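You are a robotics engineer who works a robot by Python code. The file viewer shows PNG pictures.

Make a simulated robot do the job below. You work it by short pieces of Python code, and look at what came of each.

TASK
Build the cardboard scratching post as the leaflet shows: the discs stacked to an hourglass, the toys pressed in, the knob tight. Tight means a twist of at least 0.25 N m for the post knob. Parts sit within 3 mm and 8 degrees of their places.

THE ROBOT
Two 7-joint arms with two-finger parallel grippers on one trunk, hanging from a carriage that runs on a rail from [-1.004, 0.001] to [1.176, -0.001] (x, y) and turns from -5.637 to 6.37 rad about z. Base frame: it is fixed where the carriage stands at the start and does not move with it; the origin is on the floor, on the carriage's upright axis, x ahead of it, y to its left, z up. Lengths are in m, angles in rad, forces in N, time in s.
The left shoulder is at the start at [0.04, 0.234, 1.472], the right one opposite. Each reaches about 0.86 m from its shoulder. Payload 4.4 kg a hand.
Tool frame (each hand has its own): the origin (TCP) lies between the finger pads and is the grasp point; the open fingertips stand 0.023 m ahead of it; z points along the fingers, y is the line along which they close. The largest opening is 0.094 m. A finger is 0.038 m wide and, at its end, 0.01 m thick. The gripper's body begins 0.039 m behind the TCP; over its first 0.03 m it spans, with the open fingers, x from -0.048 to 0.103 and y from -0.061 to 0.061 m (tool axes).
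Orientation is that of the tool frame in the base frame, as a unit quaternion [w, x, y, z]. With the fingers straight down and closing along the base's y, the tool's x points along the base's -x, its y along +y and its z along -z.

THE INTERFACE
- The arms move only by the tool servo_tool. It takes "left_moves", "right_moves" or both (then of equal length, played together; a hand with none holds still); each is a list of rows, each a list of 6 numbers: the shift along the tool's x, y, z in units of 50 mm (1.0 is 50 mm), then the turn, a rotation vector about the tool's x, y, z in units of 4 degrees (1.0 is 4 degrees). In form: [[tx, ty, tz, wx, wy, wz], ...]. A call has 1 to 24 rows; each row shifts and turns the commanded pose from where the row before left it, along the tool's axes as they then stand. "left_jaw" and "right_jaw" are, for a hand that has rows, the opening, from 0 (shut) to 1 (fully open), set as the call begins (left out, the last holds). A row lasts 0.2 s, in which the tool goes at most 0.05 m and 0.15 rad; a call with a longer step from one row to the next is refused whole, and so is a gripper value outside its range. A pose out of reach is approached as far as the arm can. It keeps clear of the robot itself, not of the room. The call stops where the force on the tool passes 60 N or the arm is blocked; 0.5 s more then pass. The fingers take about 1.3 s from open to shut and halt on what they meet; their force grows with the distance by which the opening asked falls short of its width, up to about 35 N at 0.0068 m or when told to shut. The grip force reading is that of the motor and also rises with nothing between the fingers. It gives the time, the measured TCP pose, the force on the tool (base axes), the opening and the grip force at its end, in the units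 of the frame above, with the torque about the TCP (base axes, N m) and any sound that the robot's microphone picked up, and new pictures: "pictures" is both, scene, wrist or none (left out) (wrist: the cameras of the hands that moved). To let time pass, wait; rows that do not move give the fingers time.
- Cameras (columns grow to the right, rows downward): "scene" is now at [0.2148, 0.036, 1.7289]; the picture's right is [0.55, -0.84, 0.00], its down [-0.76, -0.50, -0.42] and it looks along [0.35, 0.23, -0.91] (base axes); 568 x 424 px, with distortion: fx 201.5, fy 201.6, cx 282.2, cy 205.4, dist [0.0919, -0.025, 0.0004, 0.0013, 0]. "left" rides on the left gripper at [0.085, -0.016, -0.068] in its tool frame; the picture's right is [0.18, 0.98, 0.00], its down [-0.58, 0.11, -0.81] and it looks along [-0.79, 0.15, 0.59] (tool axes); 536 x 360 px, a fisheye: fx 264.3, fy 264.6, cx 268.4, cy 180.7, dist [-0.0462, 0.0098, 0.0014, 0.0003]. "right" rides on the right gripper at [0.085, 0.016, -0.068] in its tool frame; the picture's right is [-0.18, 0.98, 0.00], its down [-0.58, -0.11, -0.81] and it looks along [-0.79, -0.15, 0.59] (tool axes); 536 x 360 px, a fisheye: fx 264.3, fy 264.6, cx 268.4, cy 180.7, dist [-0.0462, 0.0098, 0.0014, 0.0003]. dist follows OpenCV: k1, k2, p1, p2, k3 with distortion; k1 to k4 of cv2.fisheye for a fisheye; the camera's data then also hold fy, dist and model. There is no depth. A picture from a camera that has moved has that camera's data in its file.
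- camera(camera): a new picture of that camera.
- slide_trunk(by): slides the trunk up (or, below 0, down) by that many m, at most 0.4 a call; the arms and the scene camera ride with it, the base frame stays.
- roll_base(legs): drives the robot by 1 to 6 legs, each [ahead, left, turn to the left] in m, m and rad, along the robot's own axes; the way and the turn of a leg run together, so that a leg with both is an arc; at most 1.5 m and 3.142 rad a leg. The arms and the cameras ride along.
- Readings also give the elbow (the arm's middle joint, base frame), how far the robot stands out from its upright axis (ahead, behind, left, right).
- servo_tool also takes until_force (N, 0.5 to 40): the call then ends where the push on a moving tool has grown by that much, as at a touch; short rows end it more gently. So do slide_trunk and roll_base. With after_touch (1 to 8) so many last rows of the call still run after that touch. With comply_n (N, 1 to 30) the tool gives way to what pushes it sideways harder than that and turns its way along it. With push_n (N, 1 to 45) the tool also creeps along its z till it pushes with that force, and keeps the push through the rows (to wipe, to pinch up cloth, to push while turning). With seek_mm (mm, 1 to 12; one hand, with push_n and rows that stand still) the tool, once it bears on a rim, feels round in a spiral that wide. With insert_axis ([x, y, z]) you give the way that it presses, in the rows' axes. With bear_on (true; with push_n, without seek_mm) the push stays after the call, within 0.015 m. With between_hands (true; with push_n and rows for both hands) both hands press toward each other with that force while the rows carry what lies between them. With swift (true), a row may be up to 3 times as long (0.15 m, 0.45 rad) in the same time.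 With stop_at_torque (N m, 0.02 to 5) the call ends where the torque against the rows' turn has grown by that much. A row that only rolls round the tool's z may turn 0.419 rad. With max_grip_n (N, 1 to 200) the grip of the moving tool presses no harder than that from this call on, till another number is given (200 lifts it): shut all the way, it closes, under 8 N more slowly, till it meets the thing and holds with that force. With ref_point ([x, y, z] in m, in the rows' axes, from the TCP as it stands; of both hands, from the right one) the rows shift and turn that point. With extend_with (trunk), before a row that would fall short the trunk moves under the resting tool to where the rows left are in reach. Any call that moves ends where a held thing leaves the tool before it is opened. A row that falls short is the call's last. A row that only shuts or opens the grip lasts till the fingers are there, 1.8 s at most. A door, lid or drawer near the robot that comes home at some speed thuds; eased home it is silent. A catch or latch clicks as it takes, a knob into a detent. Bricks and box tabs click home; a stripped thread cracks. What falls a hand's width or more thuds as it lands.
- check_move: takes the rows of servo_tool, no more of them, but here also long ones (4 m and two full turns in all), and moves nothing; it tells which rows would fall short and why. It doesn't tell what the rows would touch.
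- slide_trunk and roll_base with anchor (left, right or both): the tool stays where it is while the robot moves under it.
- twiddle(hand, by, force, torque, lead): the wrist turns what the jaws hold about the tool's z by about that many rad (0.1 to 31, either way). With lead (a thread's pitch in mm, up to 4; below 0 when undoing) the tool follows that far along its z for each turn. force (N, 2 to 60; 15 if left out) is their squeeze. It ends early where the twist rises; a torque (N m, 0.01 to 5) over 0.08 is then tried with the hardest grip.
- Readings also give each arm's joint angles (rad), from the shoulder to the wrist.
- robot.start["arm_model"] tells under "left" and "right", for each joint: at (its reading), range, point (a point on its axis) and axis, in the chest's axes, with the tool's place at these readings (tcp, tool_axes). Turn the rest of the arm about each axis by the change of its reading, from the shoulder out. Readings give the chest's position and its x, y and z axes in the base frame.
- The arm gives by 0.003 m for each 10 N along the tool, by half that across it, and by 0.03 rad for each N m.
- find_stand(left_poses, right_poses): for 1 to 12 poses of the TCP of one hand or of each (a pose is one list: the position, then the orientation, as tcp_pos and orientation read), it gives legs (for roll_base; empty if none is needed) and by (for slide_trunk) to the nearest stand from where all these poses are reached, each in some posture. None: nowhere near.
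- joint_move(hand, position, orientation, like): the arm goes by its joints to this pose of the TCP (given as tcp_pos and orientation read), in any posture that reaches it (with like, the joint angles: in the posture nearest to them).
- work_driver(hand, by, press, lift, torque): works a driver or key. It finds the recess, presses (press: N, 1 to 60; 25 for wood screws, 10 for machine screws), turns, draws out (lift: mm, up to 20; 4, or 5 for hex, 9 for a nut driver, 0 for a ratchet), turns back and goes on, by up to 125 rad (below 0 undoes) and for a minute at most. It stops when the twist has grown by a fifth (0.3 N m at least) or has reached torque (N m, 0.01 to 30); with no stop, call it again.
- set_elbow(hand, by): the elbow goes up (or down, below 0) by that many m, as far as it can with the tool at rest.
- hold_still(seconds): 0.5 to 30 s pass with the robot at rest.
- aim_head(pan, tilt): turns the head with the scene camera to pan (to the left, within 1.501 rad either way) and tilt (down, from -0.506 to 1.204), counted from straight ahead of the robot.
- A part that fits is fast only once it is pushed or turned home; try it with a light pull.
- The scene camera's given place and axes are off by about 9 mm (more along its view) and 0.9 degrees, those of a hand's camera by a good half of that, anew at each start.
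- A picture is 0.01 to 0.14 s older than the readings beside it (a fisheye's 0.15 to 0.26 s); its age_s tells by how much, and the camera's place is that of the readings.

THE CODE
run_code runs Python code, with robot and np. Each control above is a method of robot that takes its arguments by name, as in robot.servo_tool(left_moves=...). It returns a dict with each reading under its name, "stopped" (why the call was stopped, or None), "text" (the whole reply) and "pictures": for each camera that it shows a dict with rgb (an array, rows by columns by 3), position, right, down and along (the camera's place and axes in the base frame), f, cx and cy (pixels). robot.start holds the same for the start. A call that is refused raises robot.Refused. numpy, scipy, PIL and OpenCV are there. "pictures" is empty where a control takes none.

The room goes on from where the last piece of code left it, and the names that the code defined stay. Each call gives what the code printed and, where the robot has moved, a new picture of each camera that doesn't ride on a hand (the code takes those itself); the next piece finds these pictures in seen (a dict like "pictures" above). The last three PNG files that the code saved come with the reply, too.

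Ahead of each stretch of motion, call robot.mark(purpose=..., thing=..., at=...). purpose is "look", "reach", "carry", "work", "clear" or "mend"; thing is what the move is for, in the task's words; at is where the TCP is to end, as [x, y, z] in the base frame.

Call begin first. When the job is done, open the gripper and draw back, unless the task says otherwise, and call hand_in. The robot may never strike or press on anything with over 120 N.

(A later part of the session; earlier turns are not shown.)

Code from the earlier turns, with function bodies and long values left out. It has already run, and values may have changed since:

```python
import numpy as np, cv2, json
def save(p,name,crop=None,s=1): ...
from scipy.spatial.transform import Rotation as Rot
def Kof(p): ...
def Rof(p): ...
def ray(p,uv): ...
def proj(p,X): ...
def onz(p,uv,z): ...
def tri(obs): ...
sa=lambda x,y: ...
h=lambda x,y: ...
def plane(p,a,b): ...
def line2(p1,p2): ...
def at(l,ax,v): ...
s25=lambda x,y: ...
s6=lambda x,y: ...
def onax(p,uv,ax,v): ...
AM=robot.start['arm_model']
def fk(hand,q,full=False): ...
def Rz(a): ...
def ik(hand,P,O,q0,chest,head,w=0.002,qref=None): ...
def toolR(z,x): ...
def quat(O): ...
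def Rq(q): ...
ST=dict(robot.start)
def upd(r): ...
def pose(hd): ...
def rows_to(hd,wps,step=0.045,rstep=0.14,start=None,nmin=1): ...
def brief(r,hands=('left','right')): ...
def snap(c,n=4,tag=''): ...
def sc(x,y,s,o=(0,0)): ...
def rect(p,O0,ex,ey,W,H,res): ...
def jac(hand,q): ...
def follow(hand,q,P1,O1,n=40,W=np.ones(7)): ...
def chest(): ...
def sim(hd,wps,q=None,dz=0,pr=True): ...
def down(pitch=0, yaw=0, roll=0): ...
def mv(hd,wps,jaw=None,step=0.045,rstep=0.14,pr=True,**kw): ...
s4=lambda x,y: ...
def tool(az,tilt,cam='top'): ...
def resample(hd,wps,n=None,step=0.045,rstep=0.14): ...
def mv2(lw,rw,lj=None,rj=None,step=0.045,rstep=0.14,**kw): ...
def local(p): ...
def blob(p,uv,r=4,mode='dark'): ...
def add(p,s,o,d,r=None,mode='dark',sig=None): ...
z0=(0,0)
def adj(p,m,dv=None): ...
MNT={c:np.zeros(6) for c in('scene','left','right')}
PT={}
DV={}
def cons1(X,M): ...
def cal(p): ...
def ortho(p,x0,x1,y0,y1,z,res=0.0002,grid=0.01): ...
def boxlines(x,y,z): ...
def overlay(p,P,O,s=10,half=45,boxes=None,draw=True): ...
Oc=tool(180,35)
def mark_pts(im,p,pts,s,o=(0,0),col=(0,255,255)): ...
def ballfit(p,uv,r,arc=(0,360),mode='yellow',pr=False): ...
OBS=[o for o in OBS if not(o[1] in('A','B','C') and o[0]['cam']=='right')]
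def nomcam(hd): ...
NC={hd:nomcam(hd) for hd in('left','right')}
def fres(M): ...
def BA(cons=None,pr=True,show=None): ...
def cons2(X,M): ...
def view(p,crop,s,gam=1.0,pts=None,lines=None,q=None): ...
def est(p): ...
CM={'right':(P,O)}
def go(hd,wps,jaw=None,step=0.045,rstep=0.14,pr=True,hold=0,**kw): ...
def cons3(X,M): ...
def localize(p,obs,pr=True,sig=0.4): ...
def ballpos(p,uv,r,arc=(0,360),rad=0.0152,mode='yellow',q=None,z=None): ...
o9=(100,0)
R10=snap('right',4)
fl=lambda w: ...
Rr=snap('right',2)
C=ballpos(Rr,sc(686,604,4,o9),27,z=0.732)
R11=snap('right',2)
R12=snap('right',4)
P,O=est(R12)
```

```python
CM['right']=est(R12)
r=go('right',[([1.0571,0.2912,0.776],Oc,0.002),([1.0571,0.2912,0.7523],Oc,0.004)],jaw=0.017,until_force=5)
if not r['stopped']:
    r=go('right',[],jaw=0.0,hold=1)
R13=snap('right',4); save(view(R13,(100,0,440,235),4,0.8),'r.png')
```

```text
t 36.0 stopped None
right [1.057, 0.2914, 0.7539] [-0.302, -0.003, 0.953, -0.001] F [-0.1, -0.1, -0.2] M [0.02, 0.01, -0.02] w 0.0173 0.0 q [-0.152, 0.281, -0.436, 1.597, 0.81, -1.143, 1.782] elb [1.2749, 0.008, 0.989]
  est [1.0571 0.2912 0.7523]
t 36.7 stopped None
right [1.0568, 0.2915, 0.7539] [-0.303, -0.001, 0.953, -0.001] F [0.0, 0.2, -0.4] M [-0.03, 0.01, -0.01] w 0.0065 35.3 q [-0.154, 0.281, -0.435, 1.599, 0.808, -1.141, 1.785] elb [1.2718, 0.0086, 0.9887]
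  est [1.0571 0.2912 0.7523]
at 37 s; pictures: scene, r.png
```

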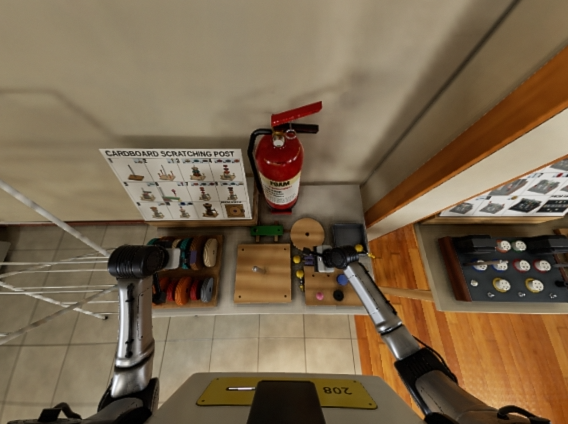

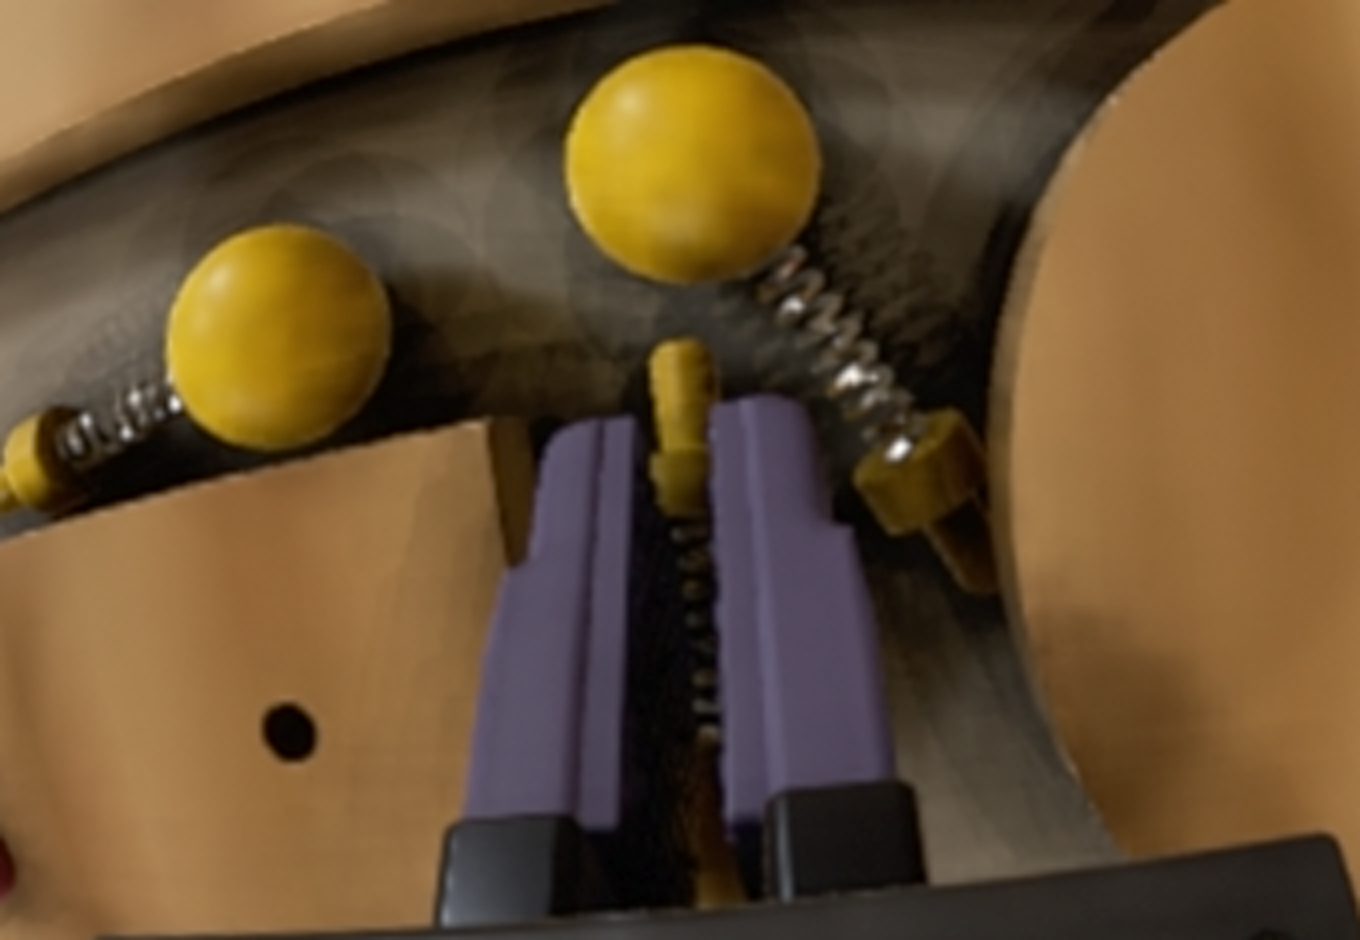

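```python
localize(R13,dict(H1=blob(R13,sc(289,732,4,o9),10),A=ballfit(R13,sc(280,337,4,o9),28)[0],bBL=sc(488,421,4,o9)))
P,O=est(R13); print(P)
PT['B']=ballpos(R13,sc(693,163,4,o9),31,z=0.732); print('B',PT['B'],onz(cal(R13),sc(920,472,4,o9),0.725))
tipw=onz(cal(R13),sc(680,350,4,o9),0.7215); print('tip',tipw,O.T@(tipw-P),'collar top edge',O.T@(onz(cal(R13),sc(680,515,4,o9),0.733)-P))
uC=O.T@np.array([-np.cos(np.radians(9)),0,-np.sin(np.radians(9))]); uC[1]=0; tipC=O.T@(tipw-P); print(uC)
# ---- clearance model
def sd_box(X,lo,hi):
    lo=np.array(lo);hi=np.array(hi); d=np.maximum(lo-X,X-hi); return np.linalg.norm(np.maximum(d,0),axis=1)+np.minimum(d.max(1),0)
def sd_cyl(X,c,r,z0,z1):
    d=np.c_[np.linalg.norm(X[:,:2]-c,axis=1)-r,np.maximum(z0-X[:,2],X[:,2]-z1)]; return np.linalg.norm(np.maximum(d,0),axis=1)+np.minimum(d.max(1),0)
def sd_seg(X,a,b,r):
    a=np.array(a);b=np.array(b); t=np.clip((X-a)@(b-a)/((b-a)@(b-a)),0,1); return np.linalg.norm(X-a-t[:,None]*(b-a),axis=1)-r
ROD=np.array([0.8604,0.2495])
ENV=dict(table=lambda X:sd_box(X,(.39,.102,.68),(1.31,.65,.717)),plate=lambda X:sd_box(X,(.75,.14,.717),(.971,.36,.74)),board=lambda X:sd_box(X,(1.026,.13,.717),(1.275,.27,.738)),
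 rod=lambda X:sd_cyl(X,ROD,.007,.74,1.01),round=lambda X:sd_cyl(X,PT['RH'][:2],.073,.717,.74),tray=lambda X:sd_box(X,(1.155,.315,.717),(1.285,.44,.747)),
 pink=lambda X:sd_cyl(X,PT['PK'][:2],.013,.738,.785),knob=lambda X:sd_cyl(X,np.array([1.171,.22]),.02,.738,.76),ext=lambda X:sd_cyl(X,np.array([.935,.565]),.08,.72,1.3),
 jamb=lambda X:sd_box(X,(1.33,.345,0),(1.5,.7,2)),wall=lambda X:sd_box(X,(-1,.66,0),(1.5,.8,2)),discsB=lambda X:sd_box(X,(.43,.25,.717),(.69,.385,.85)),discsF=lambda X:sd_box(X,(.43,.125,.717),(.69,.23,.815)),
 green=lambda X:sd_box(X,(.80,.385,.717),(.94,.455,.74)),leaf=lambda X:np.maximum(np.maximum((X-[0,.4516,.8084])@[0,-.903,.429],.445-X[:,1]),np.maximum(np.abs(X[:,0]-.604)-.23,X[:,2]-1.10)),
 rackF=lambda X:sd_seg(X,(.365,.25,.63),(.365,.03,1.27),.015),rackB=lambda X:sd_seg(X,(.365,.25,.63),(.365,.48,1.27),.015))
def handpts(hd,w):
    s=1 if hd=='right' else -1; G=lambda a,b,c:np.array(np.meshgrid(a,b,c)).reshape(3,-1).T; ls=np.linspace
    f=np.vstack([G(ls(-.019,.019,3),[-w/2-.0105,-w/2,w/2,w/2+.0105],[.023,.004]),G(ls(-.019,.019,3),[-w/2-.014,w/2+.014],[.003,-.02,-.04])])
    body=np.vstack([G([-.028,0,.028],ls(-.055,.055,9),[-.04,-.06,-.085]),G([-.048],ls(-.028,.028,5),[-.045,-.065,-.085])])
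    X=np.vstack([f,body,[[.088,.016*s,-.071],[.07,.012*s,-.085],[.05,.008*s,-.095],[0,0,-.1],[0,0,-.125]]]); r=np.r_[np.zeros(len(f)+len(body)),.021,.01,.01,.035,.035]
    nm=['finger']*len(f)+['body']*len(body)+['cam','cam','cam','flange','flange']
    return X,r,nm
def clear(hd,wps,w=0.05,held=None,skip=(),start=None,q=None,n=12,thr=0.03):
    c,hh=chest(); q=np.array(ST[hd+'_joint angles'] if q is None else q); lo,hi=np.array(AM[hd]['range']).T
    P0,O0=start or CM[hd]; X,r,nm=handpts(hd,w)
    if held is not None: X=np.vstack([X,np.array(held)[:,:3]]); r=np.r_[r,np.array(held)[:,3]]; nm=nm+['held']*len(held)
    for k,wp in enumerate(wps):
        P1=np.array(wp[0],float); O1=wp[1]; rv=Rot.from_matrix(O0.T@O1).as_rotvec(); best={}
        qs=follow(hd,q,Rz(-hh)@(P1-c),Rz(-hh)@O1,n); q=qs[-1]
        for i in range(n):
            s=(i+1)/n; Pp=P0+(P1-P0)*s; Oo=O0@Rot.from_rotvec(rv*s).as_matrix()
            _,_,pts,axs=fk(hd,qs[i],True); pts=pts@Rz(hh).T+c; axs=axs@Rz(hh).T
            A=np.vstack([pts[5]+axs[5]*t for t in(-.02,0,.02)]+[pts[5]+(pts[3]-pts[5])*t for t in np.linspace(.15,.85,8)]+[pts[3]]+[pts[3]+(pts[1]-pts[3])*t for t in(.25,.5,.75)])
            W=np.vstack([X@Oo.T+Pp,A]); rr=np.r_[r,[.05]*3,[.04]*8,.075,[.06]*3]; N=nm+['wrist']*3+['fore']*8+['elbow']+['upper']*3
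            for e,f in ENV.items():
                if e in skip: continue
                d=f(W)-rr; j=np.argmin(d)
                if d[j]<thr and (e not in best or d[j]<best[e][0]): best[e]=(round(d[j],3),N[j],round(s,2))
        print(k,'q',np.round(q,2),'margin %.2f'%np.min(np.minimum(qs-lo,hi-qs)),'dq %.2f'%np.abs(np.diff(qs,axis=0)).max(),{e:'%.3f %s @%.2f'%v for e,v in best.items()})
        P0,O0=P1,O1
    return q
def toypose(u,az):
    """hand orientation that makes tool vector u point straight down, fingers heading az"""
    u=np.array(u)/np.linalg.norm(u); hdir=np.array([0,0,1.])-u*u[2]; hdir/=np.linalg.norm(hdir)
    a=np.radians(az); hw=np.array([np.cos(a),np.sin(a),0]); dw=np.array([0,0,-1.])
    return np.c_[dw,hw,np.cross(dw,hw)]@np.c_[u,hdir,np.cross(u,hdir)].T
CM['right']=(P,O); tipC[1]=0
Oi=toypose(uC,100); Pi=PT['FL']+[0,0,0.025]-Oi@tipC; print(Pi)
held=[[*(tipC-uC*0.0665),.015],[*(tipC-uC*0.004),.004]]
def slerp(A,B,s): return A@Rot.from_rotvec(Rot.from_matrix(A.T@B).as_rotvec()*s).as_matrix()
wps=[(P+[0,0,0.05],O),([1.02,0.22,0.86],slerp(O,Oi,0.35)),([0.93,0.155,0.86],slerp(O,Oi,0.8)),([0.82,0.15,0.835],Oi),(Pi,Oi)]
q=clear('right',wps+[(Pi-[0,0,0.036],Oi)],0.008,held)
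```

```text
dv [ 0.3 -0.4 -0.8  1.8 -0.3 -2.7] res [ 0.1  0.1  0.5 -0.5 -0.6  0.4]
[1.0565 0.2918 0.7528]
B [0.9988 0.2972 0.732 ] [1.0404 0.3194 0.725 ]
tip [1.0212 0.2913 0.7215] [ 0.0107 -0.0005  0.046 ] collar top edge [ 0.001  -0.0024  0.0249]
[0.715  0.     0.6991]
[0.7767 0.1358 0.8047]
0 q [-0.18  0.31 -0.42  1.78  0.79 -1.24  1.89] margin 0.69 dq 0.02 {'table': '0.004 held @0.08', 'board': '0.007 held @0.17', 'round': '0.021 finger @0.08'}
1 q [-0.25  0.4  -0.75  2.15  0.19 -1.36  1.79] margin 0.37 dq 0.05 {}
2 q [-0.19  0.29 -1.28  2.01 -0.63 -1.4   1.48] margin 0.37 dq 0.07 {}
3 q [-0.1   0.04 -1.47  1.62 -0.87 -1.37  1.37] margin 0.44 dq 0.04 {}
4 q [-0.1  -0.09 -1.5   1.38 -0.91 -1.31  1.47] margin 0.31 dq 0.02 {'plate': '0.025 held @1.00'}
5 q [-0.09 -0.11 -1.5   1.23 -0.93 -1.24  1.57] margin 0.29 dq 0.01 {'plate': '-0.011 held @1.00', 'table': '0.012 held @1.00'}
at 37 s; pictures: none, as the robot has not moved
```

```python
rows=rows_to('right',wps,0.04,0.14,start=CM['right']); print(len(rows),robot.check_move(right_moves=rows)['text'])
robot.mark(purpose='carry',thing='yellow spring toy',at=[float(v) for v in Pi-[0,0,0.036]])
r=go('right',[(wps[0][0],wps[0][1],0.025)]+wps[1:],step=0.04)
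R14=snap('right',6); S14=snap('scene',4)
save(view(R14,(0,0,536,260),3,0.8,pts={k:PT[k] for k in('FL','BL','BR','pFL','pBL','G1','G2')}),'r.png'); save(view(S14,(200,230,330,340),9,0.8),'a.png')
```

```text
21 every row is in reach
t 41.4 stopped None
right [0.7781, 0.1366, 0.8037] [-0.249, 0.709, -0.589, -0.297] F [0.7, -1.1, 0.5] M [-0.01, -0.01, -0.01] w 0.0065 34.8 q [-0.112, -0.087, -1.487, 1.379, -0.915, -1.306, 1.463] elb [1.1192, -0.0003, 0.9852]
  est [0.7767 0.1358 0.8047]
at 41 s; pictures: scene, r.png, a.png
```

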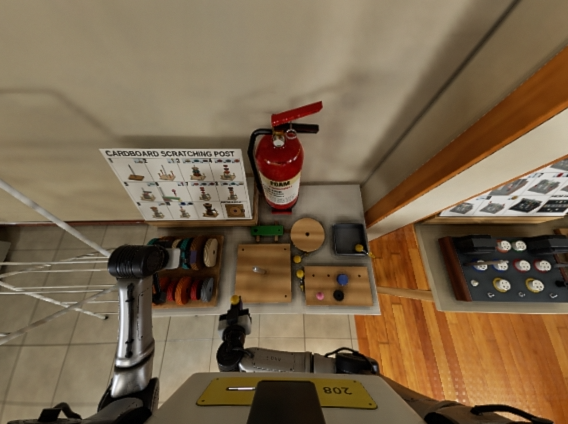

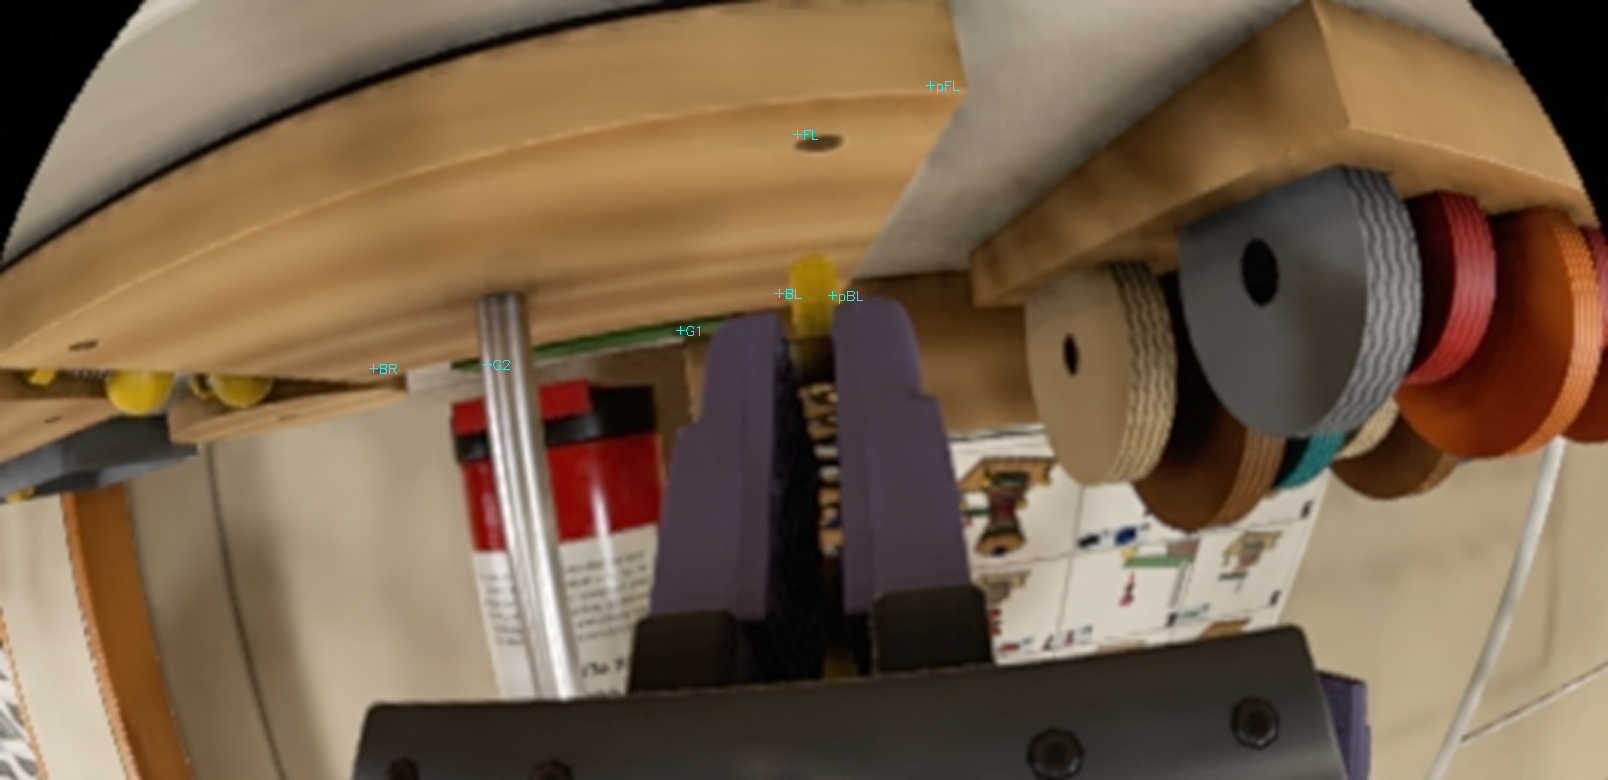

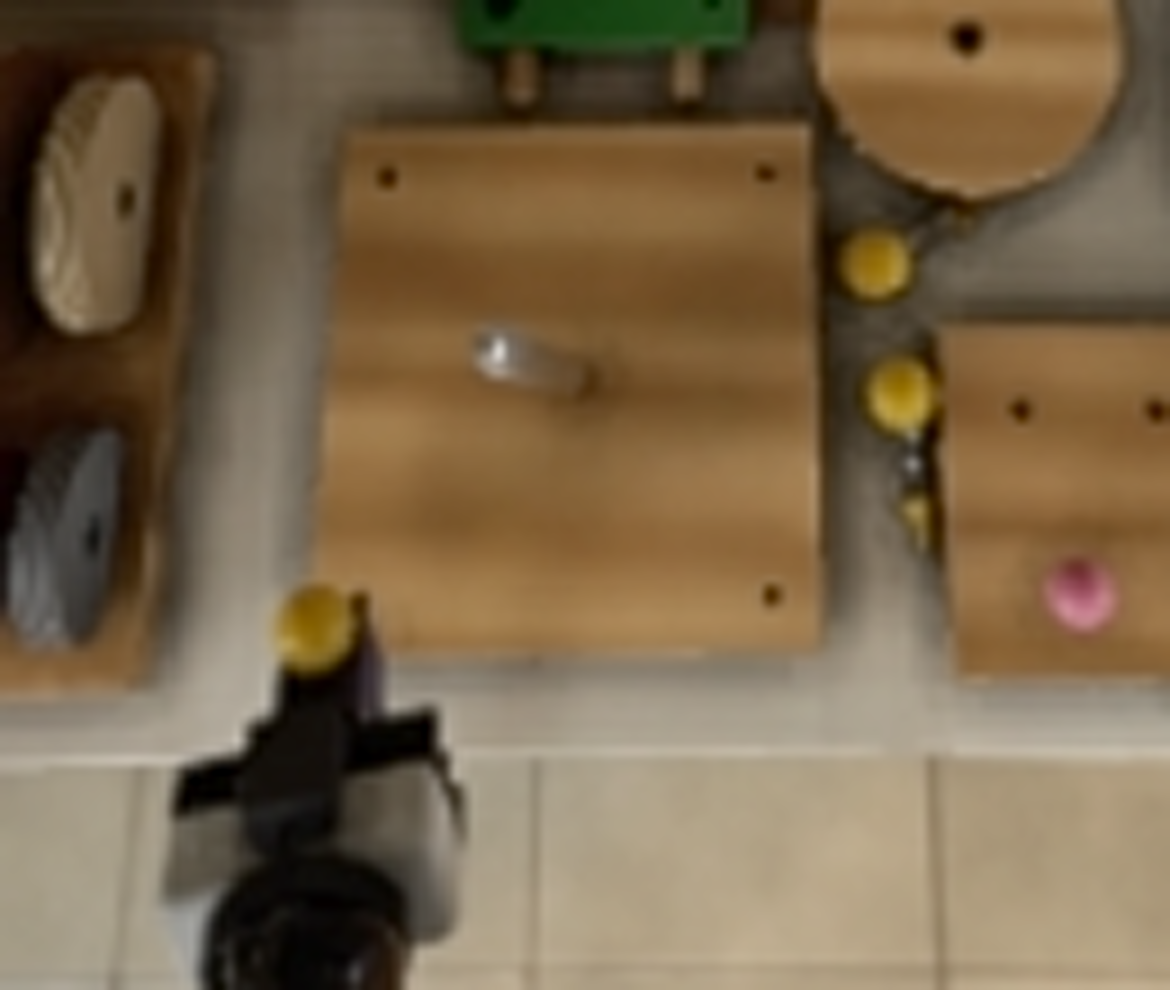

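```python
save(view(R14,(235,20,335,125),10,0.9),'r.png')
def ell(p,uv,rx,ry):
    im=p['rgb'].astype(float).max(2); u,v=uv
    for it in range(3):
        ys,xs=np.mgrid[int(v-ry-3):int(v+ry+4),int(u-rx-3):int(u+rx+4)]; ok=(ys>=0)&(xs>=0); w=im[np.clip(ys,0,359),np.clip(xs,0,535)]; d=np.hypot((xs-u)/rx,(ys-v)/ry)
        bg=np.median(w[(d>1)&ok]); pk=np.percentile(w[d<0.6],20); k=np.clip(((bg-w)/(bg-pk)-0.3)/0.4,0,1)*(d<=1)*ok
        u,v=(k*xs).sum()/k.sum(),(k*ys).sum()/k.sum()
    return np.array([u,v])
for n,uv,rr in(('FL',(818,143),(11,5)),('FR',(83,345),(7,3.5))):
    c=ell(R14,sc(*uv,3),*rr); print(n,c,sc(*uv,3)); OBS.append((R14,n,c,0.3))
add(R14,3,z0,dict(pFL=(968,92),H1=(53,420),RH=(290,417),e1=(452,405),e2=(585,381)))
OBS.append((R14,'A',ballfit(R14,sc(139,380,3),11,(20,160),pr=True)[0],0.7))
for p in (R12,):
    OBS+= [(p,'FR',blob(p,proj(cal(p),PT['FR']),7),0.3),(p,'A',ballfit(p,proj(cal(p),PT['A']),24)[0],0.3),(p,'RH',blob(p,proj(cal(p),PT['RH']),14),0.4),(p,'PK',ballfit(p,proj(cal(p),PT['PK']),18,mode='pink')[0],0.4)]
add(R12,3,z0,dict(bBL=(703,296),bFL=(221,427),pFR=(198,216)))
o14=(200,230)
add(S14,9,o14,dict(FR=(771,595),BL=(387,177),BR=(765,172),H1=(1020,409),H2=(1155,409),RH=(965,37)),2.2)
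def cons4(X,M):
    sq=[X['FL']+X['BR']-X['FR']-X['BL'],X['pFL']+X['pBR']-X['pFR']-X['pBL']]
    return np.r_[cons3(X,M),sq[0][:2]/.0002,sq[1][:2]/.0004,(np.linalg.norm(X['FL']-X['BR'])-np.linalg.norm(X['FR']-X['BL']))/.0002,(np.linalg.norm(X['FL']-X['FR'])-np.linalg.norm(X['FL']-X['BL']))/.0002]
BA(cons4,show=['FL','FR','BL','BR','pFL','A','PK','RH','H1'])
P13,O13=est(R13); P,O=est(R14); print(P,Rot.from_matrix(O@Oi.T).as_rotvec())
print('tip',P+O@tipC,'ball',P+O@(tipC-uC*.0665),'axis',O@uC)
c,_=ballfit(S14,sc(314,627,9,o14),4.7,(150,390),pr=True); print('ball by scene',onz(cal(S14),c,(P+O@(tipC-uC*.0665))[2]))
```

```text
FL [272.7179  47.2516] (272.3333333333333, 47.333333333333336)
FR [ 27.5414 114.8452] (27.333333333333332, 114.66666666666667)
ball [ 45.972 123.529] 13.263831526929497 0.12946629713746424 24
cost 62.501935596617514 446
scene [-0.0004  0.0031  0.0005 -0.0197 -0.0136  0.0024] +- [0.0042 0.0049 0.0024 0.0058 0.0048 0.0037]
left [ 0.0014 -0.0015  0.0055  0.0009 -0.0038  0.0074] +- [0.0007 0.0007 0.0011 0.0041 0.0034 0.0031]
right [-0.0036  0.0004 -0.0006 -0.0029  0.0016 -0.0001] +- [0.0005 0.0006 0.0008 0.0032 0.0027 0.0023]
A [1.0079 0.2406 0.7312] [0.6 0.6 1.1]
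BL [0.7715 0.3378 0.741 ] [0.8 0.9 0.9]
BR [0.9482 0.3371 0.741 ] [0.6 0.7 0.9]
FL [0.7708 0.1611 0.7411] [0.8 0.8 0.9]
FR [0.9475 0.1605 0.741 ] [0.7 0.7 0.9]
H1 [1.06   0.2332 0.7374] [0.7 0.7 1.1]
PK [1.0746 0.1635 0.7732] [0.7 1.1 1.3]
RH [1.0454 0.4    0.742 ] [0.7 0.9 1.2]
pFL [0.7485 0.1408 0.7409] [1.  1.1 0.9]
[(6, 'pBL', array([-0.3,  1.5])), (6, 'e2', array([-1.5, -0.9])), (13, 'e1', array([ 1.2, -1. ]))]
{5: array([-0.3,  0. , -0.3, -1.4,  1.2, -0.4]), 6: array([ 0. , -0.4,  0.3, -3.1,  0.4, -0.3]), 8: array([-0. , -0. ,  0.1, -0.5,  0.3,  0.3]), 9: array([ 0.5,  0.4, -0.2,  0.1, -3.3, 13.8]), 10: array([-0.5,  0.1,  0.4,  1.7,  1.2, -1.2]), 12: array([-0.2, -0.5,  0.3, -0.7,  0.8, -1.9]), 13: array([ 0.3, -0.2, -0. , -1.3, -0.1, -0.6]), 14: array([ 0.1,  0. , -0.1, -1.1,  0.5,  0.4]), 15: array([-1.3, -0.2,  3. ,  0.6,  5.1, -1.2]), 16: array([-0.5,  0.4, -1.1,  1.8,  0.5, -1.4]), 25: array([ 0.5,  0.3, -0.2,  0.9, -0.9, -0.8]), 27: array([ 1.6,  0.2, -1. ,  2. ,  0.3, -3.4]), 28: array([-0.1, -0.1, -0.1, -0.9,  1. , -0.6])}
[0.779  0.1355 0.8036] [ 0.0006 -0.0043  0.0022]
tip [0.7747 0.1605 0.7638] ball [0.7744 0.1605 0.8303] axis [ 0.0043  0.0006 -1.    ]
ball [234.3423 299.6518] 4.728704059054877 0.13014863529346693 40
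ball by scene [0.7723 0.1564 0.8303]
at 41 s; pictures: r.png
```

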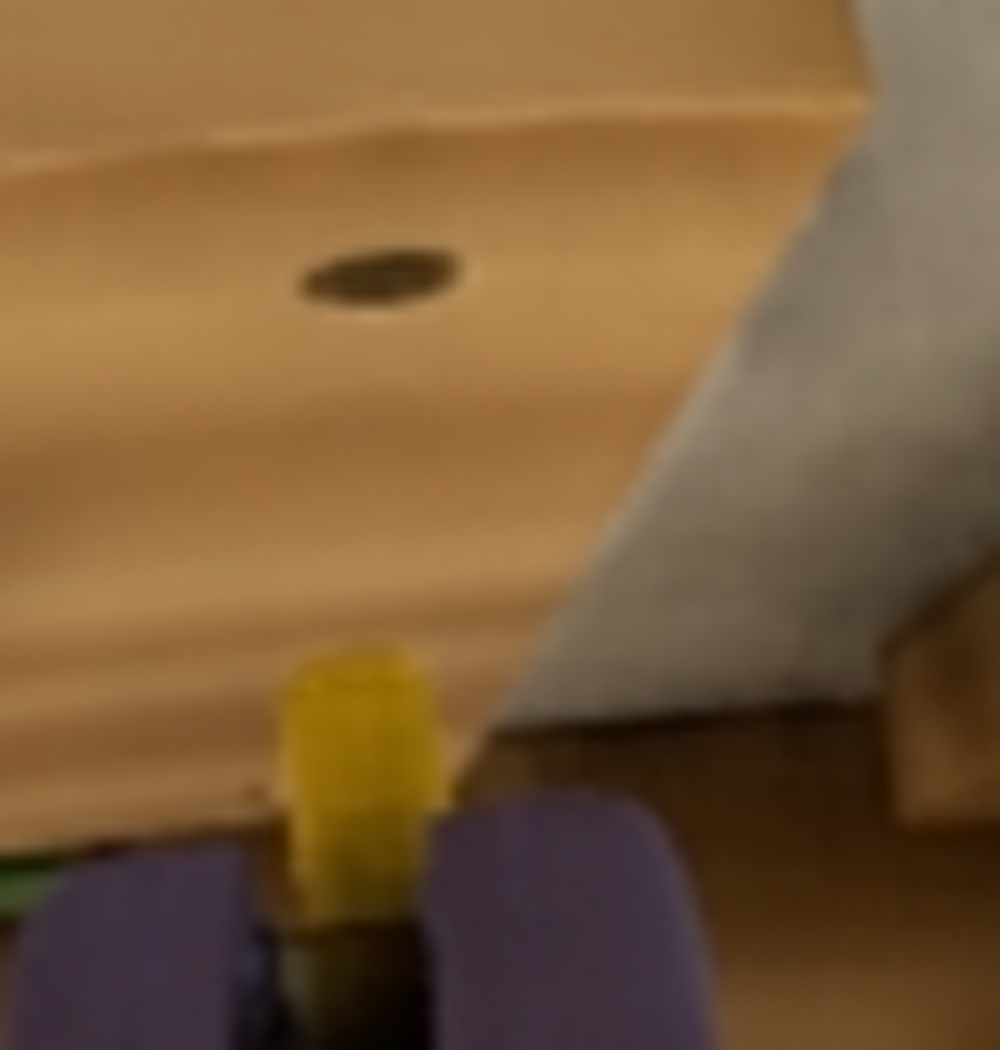

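```python
NR=lambda hd:adj(NC[hd],MNT[hd])
n_=NR('right'); d=np.linalg.norm(tipC-n_['position']); tipC2=n_['position']+ray(n_,sc(355,662,10,(235,20)))*(d-0.0015); print(tipC,tipC2)
CM['right']=(P,O)
Pt=PT['FL']-Oi@tipC2; print(Pt)
r=go('right',[(Pt+[0,0,0.006],Oi,0.006)])
R15=snap('right',6)
localize(R15,dict(FL=ell(R15,proj(cal(R15),PT['FL']),11,4),FR=ell(R15,proj(cal(R15),PT['FR']),7,3)))
P,O=est(R15); print(P+O@tipC2-PT['FL'])
save(view(R15,(235,40,335,125),12,0.9),'r.png')
```

```text
[0.0107 0.     0.046 ] [ 0.0124 -0.0002  0.0452]
[0.7747 0.1378 0.7815]
t 42.4 stopped None
right [0.7713, 0.1364, 0.7886] [-0.247, 0.707, -0.591, -0.299] F [-0.2, -1.1, -0.7] M [0.05, -0.02, 0.01] w 0.0065 35.0 q [-0.093, -0.11, -1.501, 1.3, -0.913, -1.276, 1.522] elb [1.109, 0.0083, 0.9896]
  est [0.7747 0.1378 0.7875]
dv [-2.2 -2.   0.1 -0.6 -3.2  0.9] res [ 0.2 -0.1 -0.2  0.2]
[-0.004  -0.0035  0.0067]
at 42 s; pictures: scene, r.png
```

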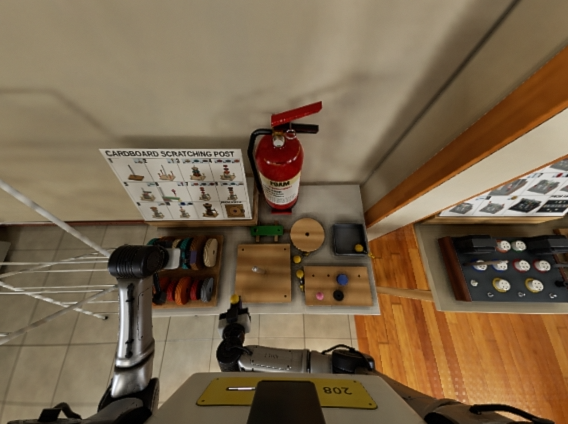

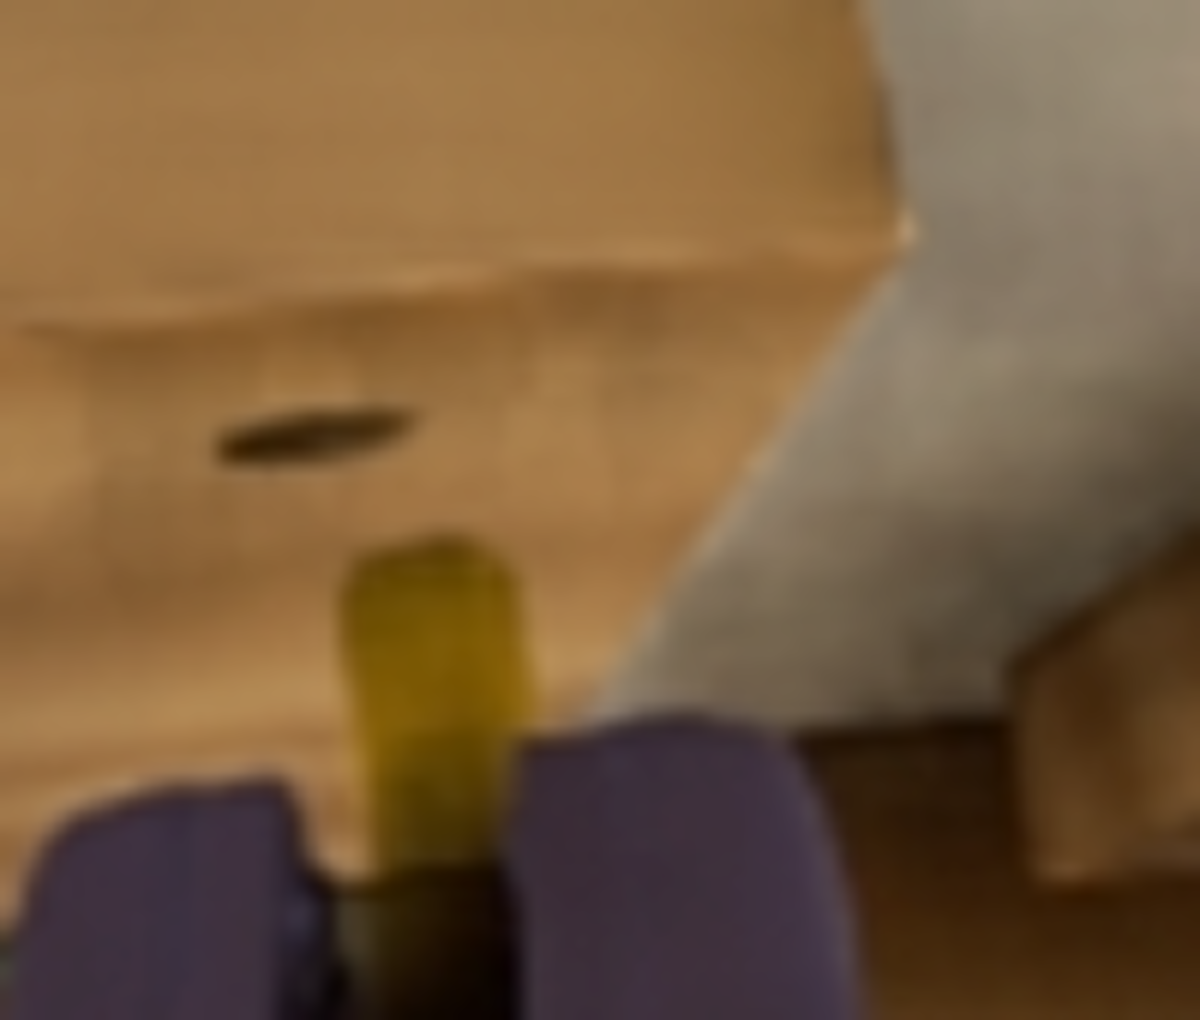

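```python
def nudge(hd,d,step=0.004,**kw):
    P,O=CM[hd]; return go(hd,[(P+np.array(d),O,step)],**kw)
CM['right']=(P,O)
r=nudge('right',[0.0033,0.0025,-0.004],0.002)
R15=snap('right',6); S15=snap('scene',8)
localize(R15,dict(FL=ell(R15,proj(cal(R15),PT['FL']),11,3.5),FR=ell(R15,proj(cal(R15),PT['FR']),7,3)))
P,O=est(R15); print(P+O@tipC2-PT['FL'])
def locS(S_,names):
    localize(S_,{n:blob(S_,proj(cal(S_),PT[n]),2.2) for n in names},sig=0.2)
locS(S15,['FR','BL','BR','H1','H2','RH'])
bw=P+O@(tipC2-uC*.0665); c,_=ballfit(S15,proj(cal(S15),bw),4.7,(150,390),pr=True); print('ball by scene',onz(cal(S15),c,bw[2])-PT['FL'],'by hand',bw-PT['FL'])
save(view(R15,(235,40,335,125),12,0.9),'r.png'); save(view(S15,(220,280,260,320),20,0.8,pts=dict(b=bw)),'a.png')
```

```text
t 43.4 stopped None
right [0.7773, 0.1394, 0.7844] [-0.247, 0.707, -0.591, -0.299] F [-0.3, 0.3, -0.1] M [0.03, 0.02, 0.0] w 0.0065 34.7 q [-0.091, -0.101, -1.497, 1.297, -0.911, -1.265, 1.527] elb [1.1137, 0.0047, 0.9864]
  est [0.7742 0.1368 0.7843]
dv [ -2.1  -1.4  -1.   -1.9 -12.2   4.1] res [ 0.1 -0.5  0.1  0.5]
[-0.0003  0.0001  0.0008]
dv [-0.  -0.1 -0.3 -0.7  0.3 -0. ] res [ 0.1 -0.   0.1 -0.1 -0.1  0.2 -0.1  0.  -0.1 -0.1  0.  -0.1]
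ball [235.489  297.7188] 3.9750904706357955 0.059281703642666994 40
ball by scene [ 0.0007 -0.0004  0.0673] by hand [-0.001   0.0003  0.0673]
at 43 s; pictures: scene, r.png, a.png
```

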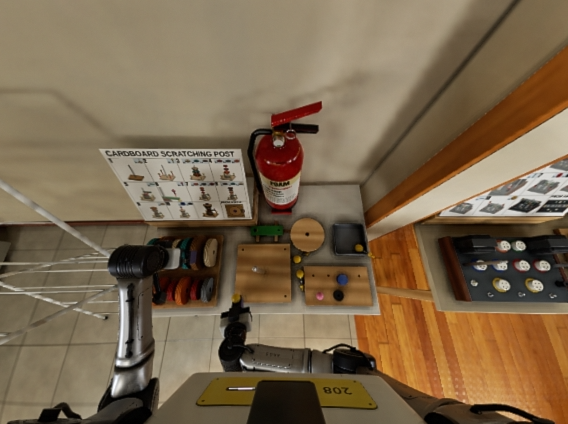

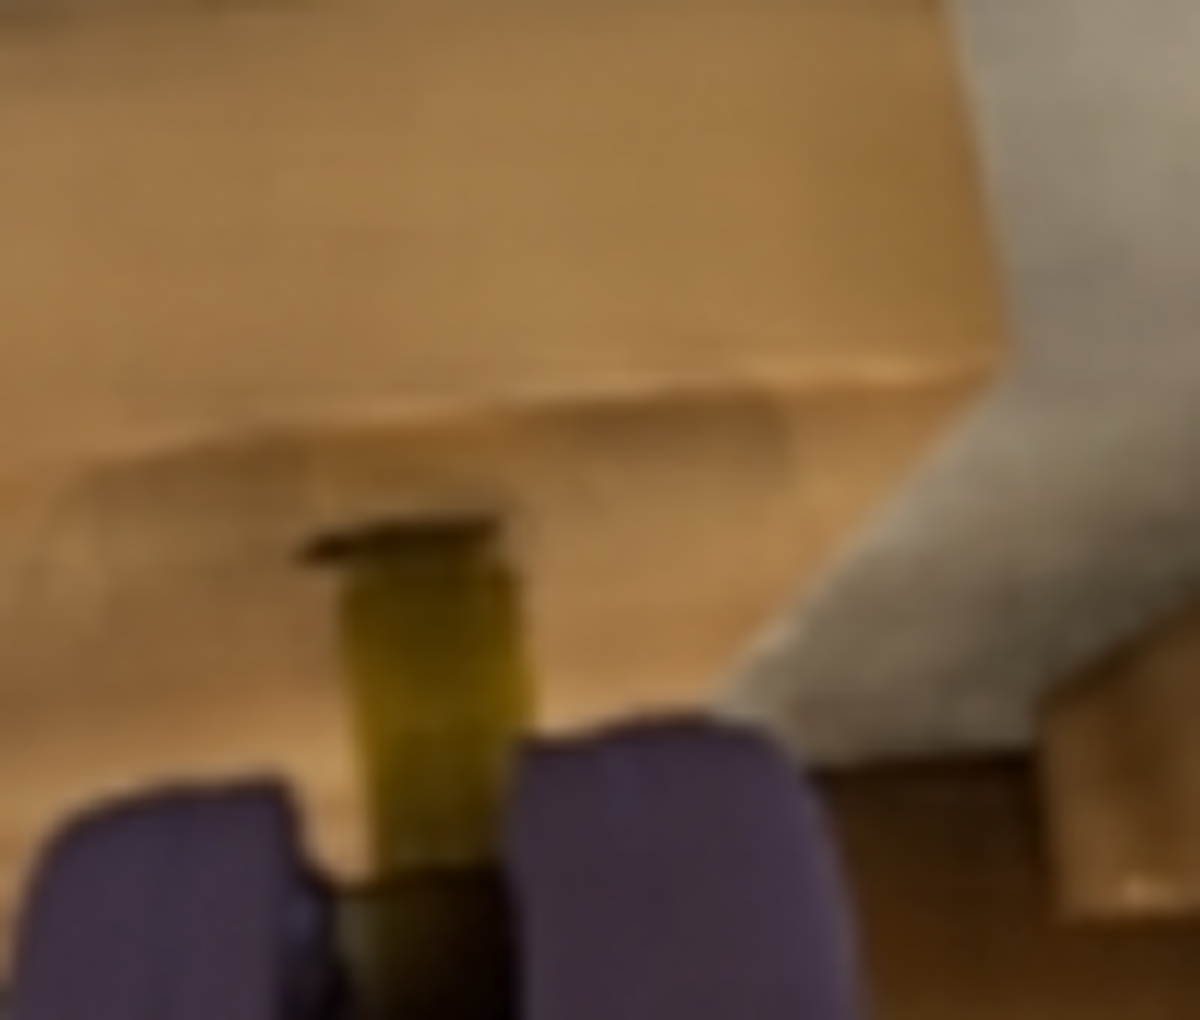

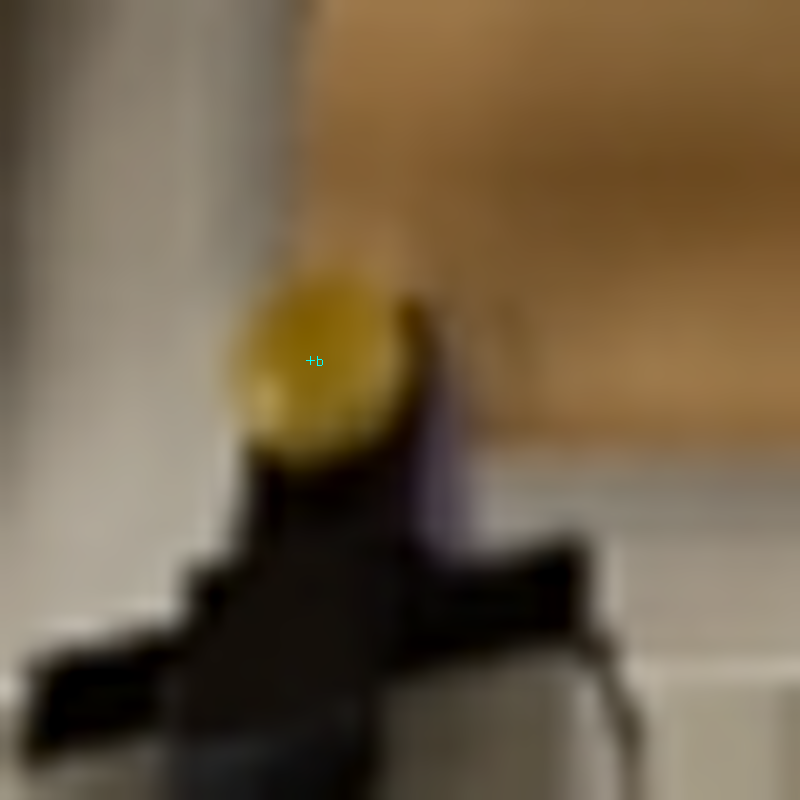

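```python
robot.mark(purpose='work',thing='yellow spring toy (press into the base)',at=[float(v) for v in Pt-[0,0,0.011]])
CM['right']=(P,O)
r=go('right',[(P+[0.0007,0,-0.001],O,0.001),(P+[0.0007,0,-0.012],O,0.001)],until_force=6); print(r['text'][-400:])
R15=snap('right',6); save(view(R15,(235,40,335,125),12,0.9),'r.png')
```

```text
t 46.3 stopped None
right [0.7762, 0.1395, 0.7739] [-0.248, 0.707, -0.591, -0.299] F [1.5, 1.2, 2.8] M [0.09, -0.03, -0.01] w 0.0065 35.2 q [-0.087, -0.113, -1.496, 1.248, -0.922, -1.243, 1.559] elb [1.1061, 0.0083, 0.9881]
  est [0.7749 0.138  0.7704]

right_elbow: [1.1061, 0.0083, 0.9881]
right joints allow a turn about the tool's z of: [1.396, -1.92]
trunk travel left (down, up): [-0.491, 0.279]
robot x, y, heading: [0.9471, -0.0041, 1.556]
stands out: [0.328, 0.117, 0.408, 0.298]
chest position: [0.9459, -0.0006, 1.3536]
chest axes: [[0.0136, 0.9999, 0.0003], [-0.9999, 0.0136, -0.0001], [-0.0001, -0.0003, 1.0]]
head pan, tilt: [0.002, 1.201]
at 46 s; pictures: scene, r.png
```

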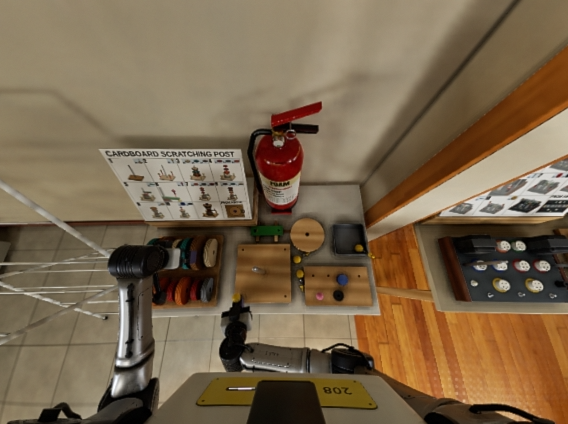

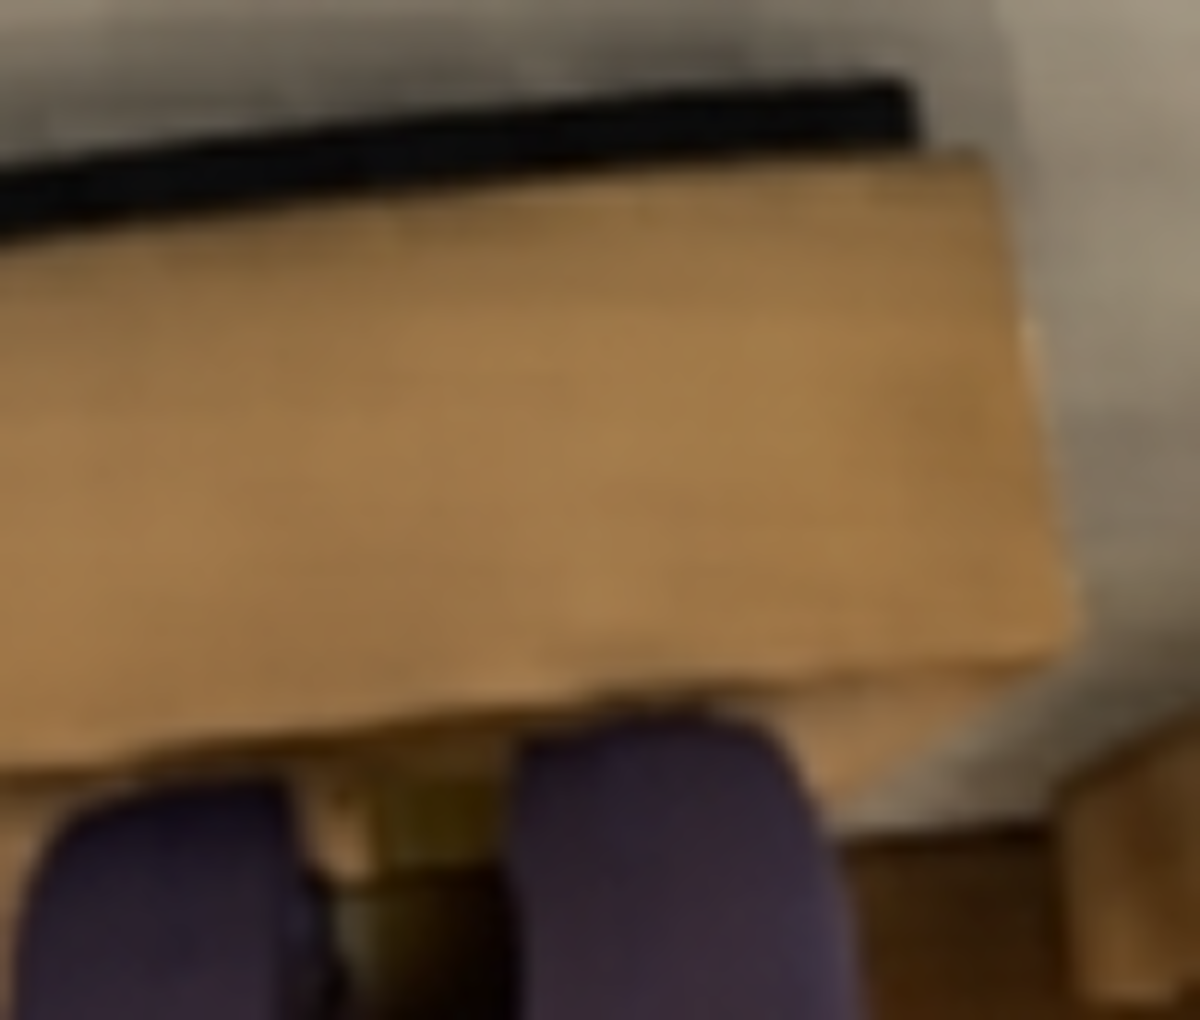

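```python
P,O=CM['right']; bw=PT['FL']+[0,0,0.0567]
Ov=down(0,10); Pg=bw+[0,0,0.006]
wps=[(P+[0,0.004,0.012],O),(Pg+[0,-0.004,0.002],slerp(O,Ov,0.4)),(Pg,Ov)]
clear('right',wps,0.045)
robot.mark(purpose='reach',thing='yellow spring toy (ball, to press it home)',at=[float(v) for v in Pg])
rows=[[0.]*6]+rows_to('right',wps,0.02,0.14,start=CM['right'])
r=upd(robot.servo_tool(right_moves=rows,right_jaw=0.045/0.094)); brief(r,('right',)); CM['right']=(Pg,Ov)
R16=snap('right',4); save(view(R16,(100,0,440,235),4,0.8,pts={k:PT[k] for k in('FL','BL','pFL','pBL')}),'r.png')
```

```text
0 q [-0.09 -0.11 -1.49  1.29 -0.91 -1.27  1.51] margin 0.29 dq 0.00 {'table': '0.024 finger @0.08', 'plate': '0.002 finger @0.08'}
1 q [-0.08 -0.13 -1.35  1.44 -0.56 -1.37  1.21] margin 0.27 dq 0.03 {'plate': '0.014 finger @0.08'}
2 q [-0.06 -0.23 -1.14  1.39 -0.15 -1.58  0.96] margin 0.17 dq 0.04 {}
t 50.2 stopped None
right [0.7737, 0.1621, 0.806] [0.005, 0.764, -0.645, -0.004] F [0.1, -0.1, -0.3] M [-0.02, 0.01, 0.01] w 0.0444 0.1 q [0.175, -0.15, -1.421, 1.412, 0.154, -1.574, 1.241] elb [1.0959, 0.1052, 0.996]
at 50 s; pictures: scene, r.png
```

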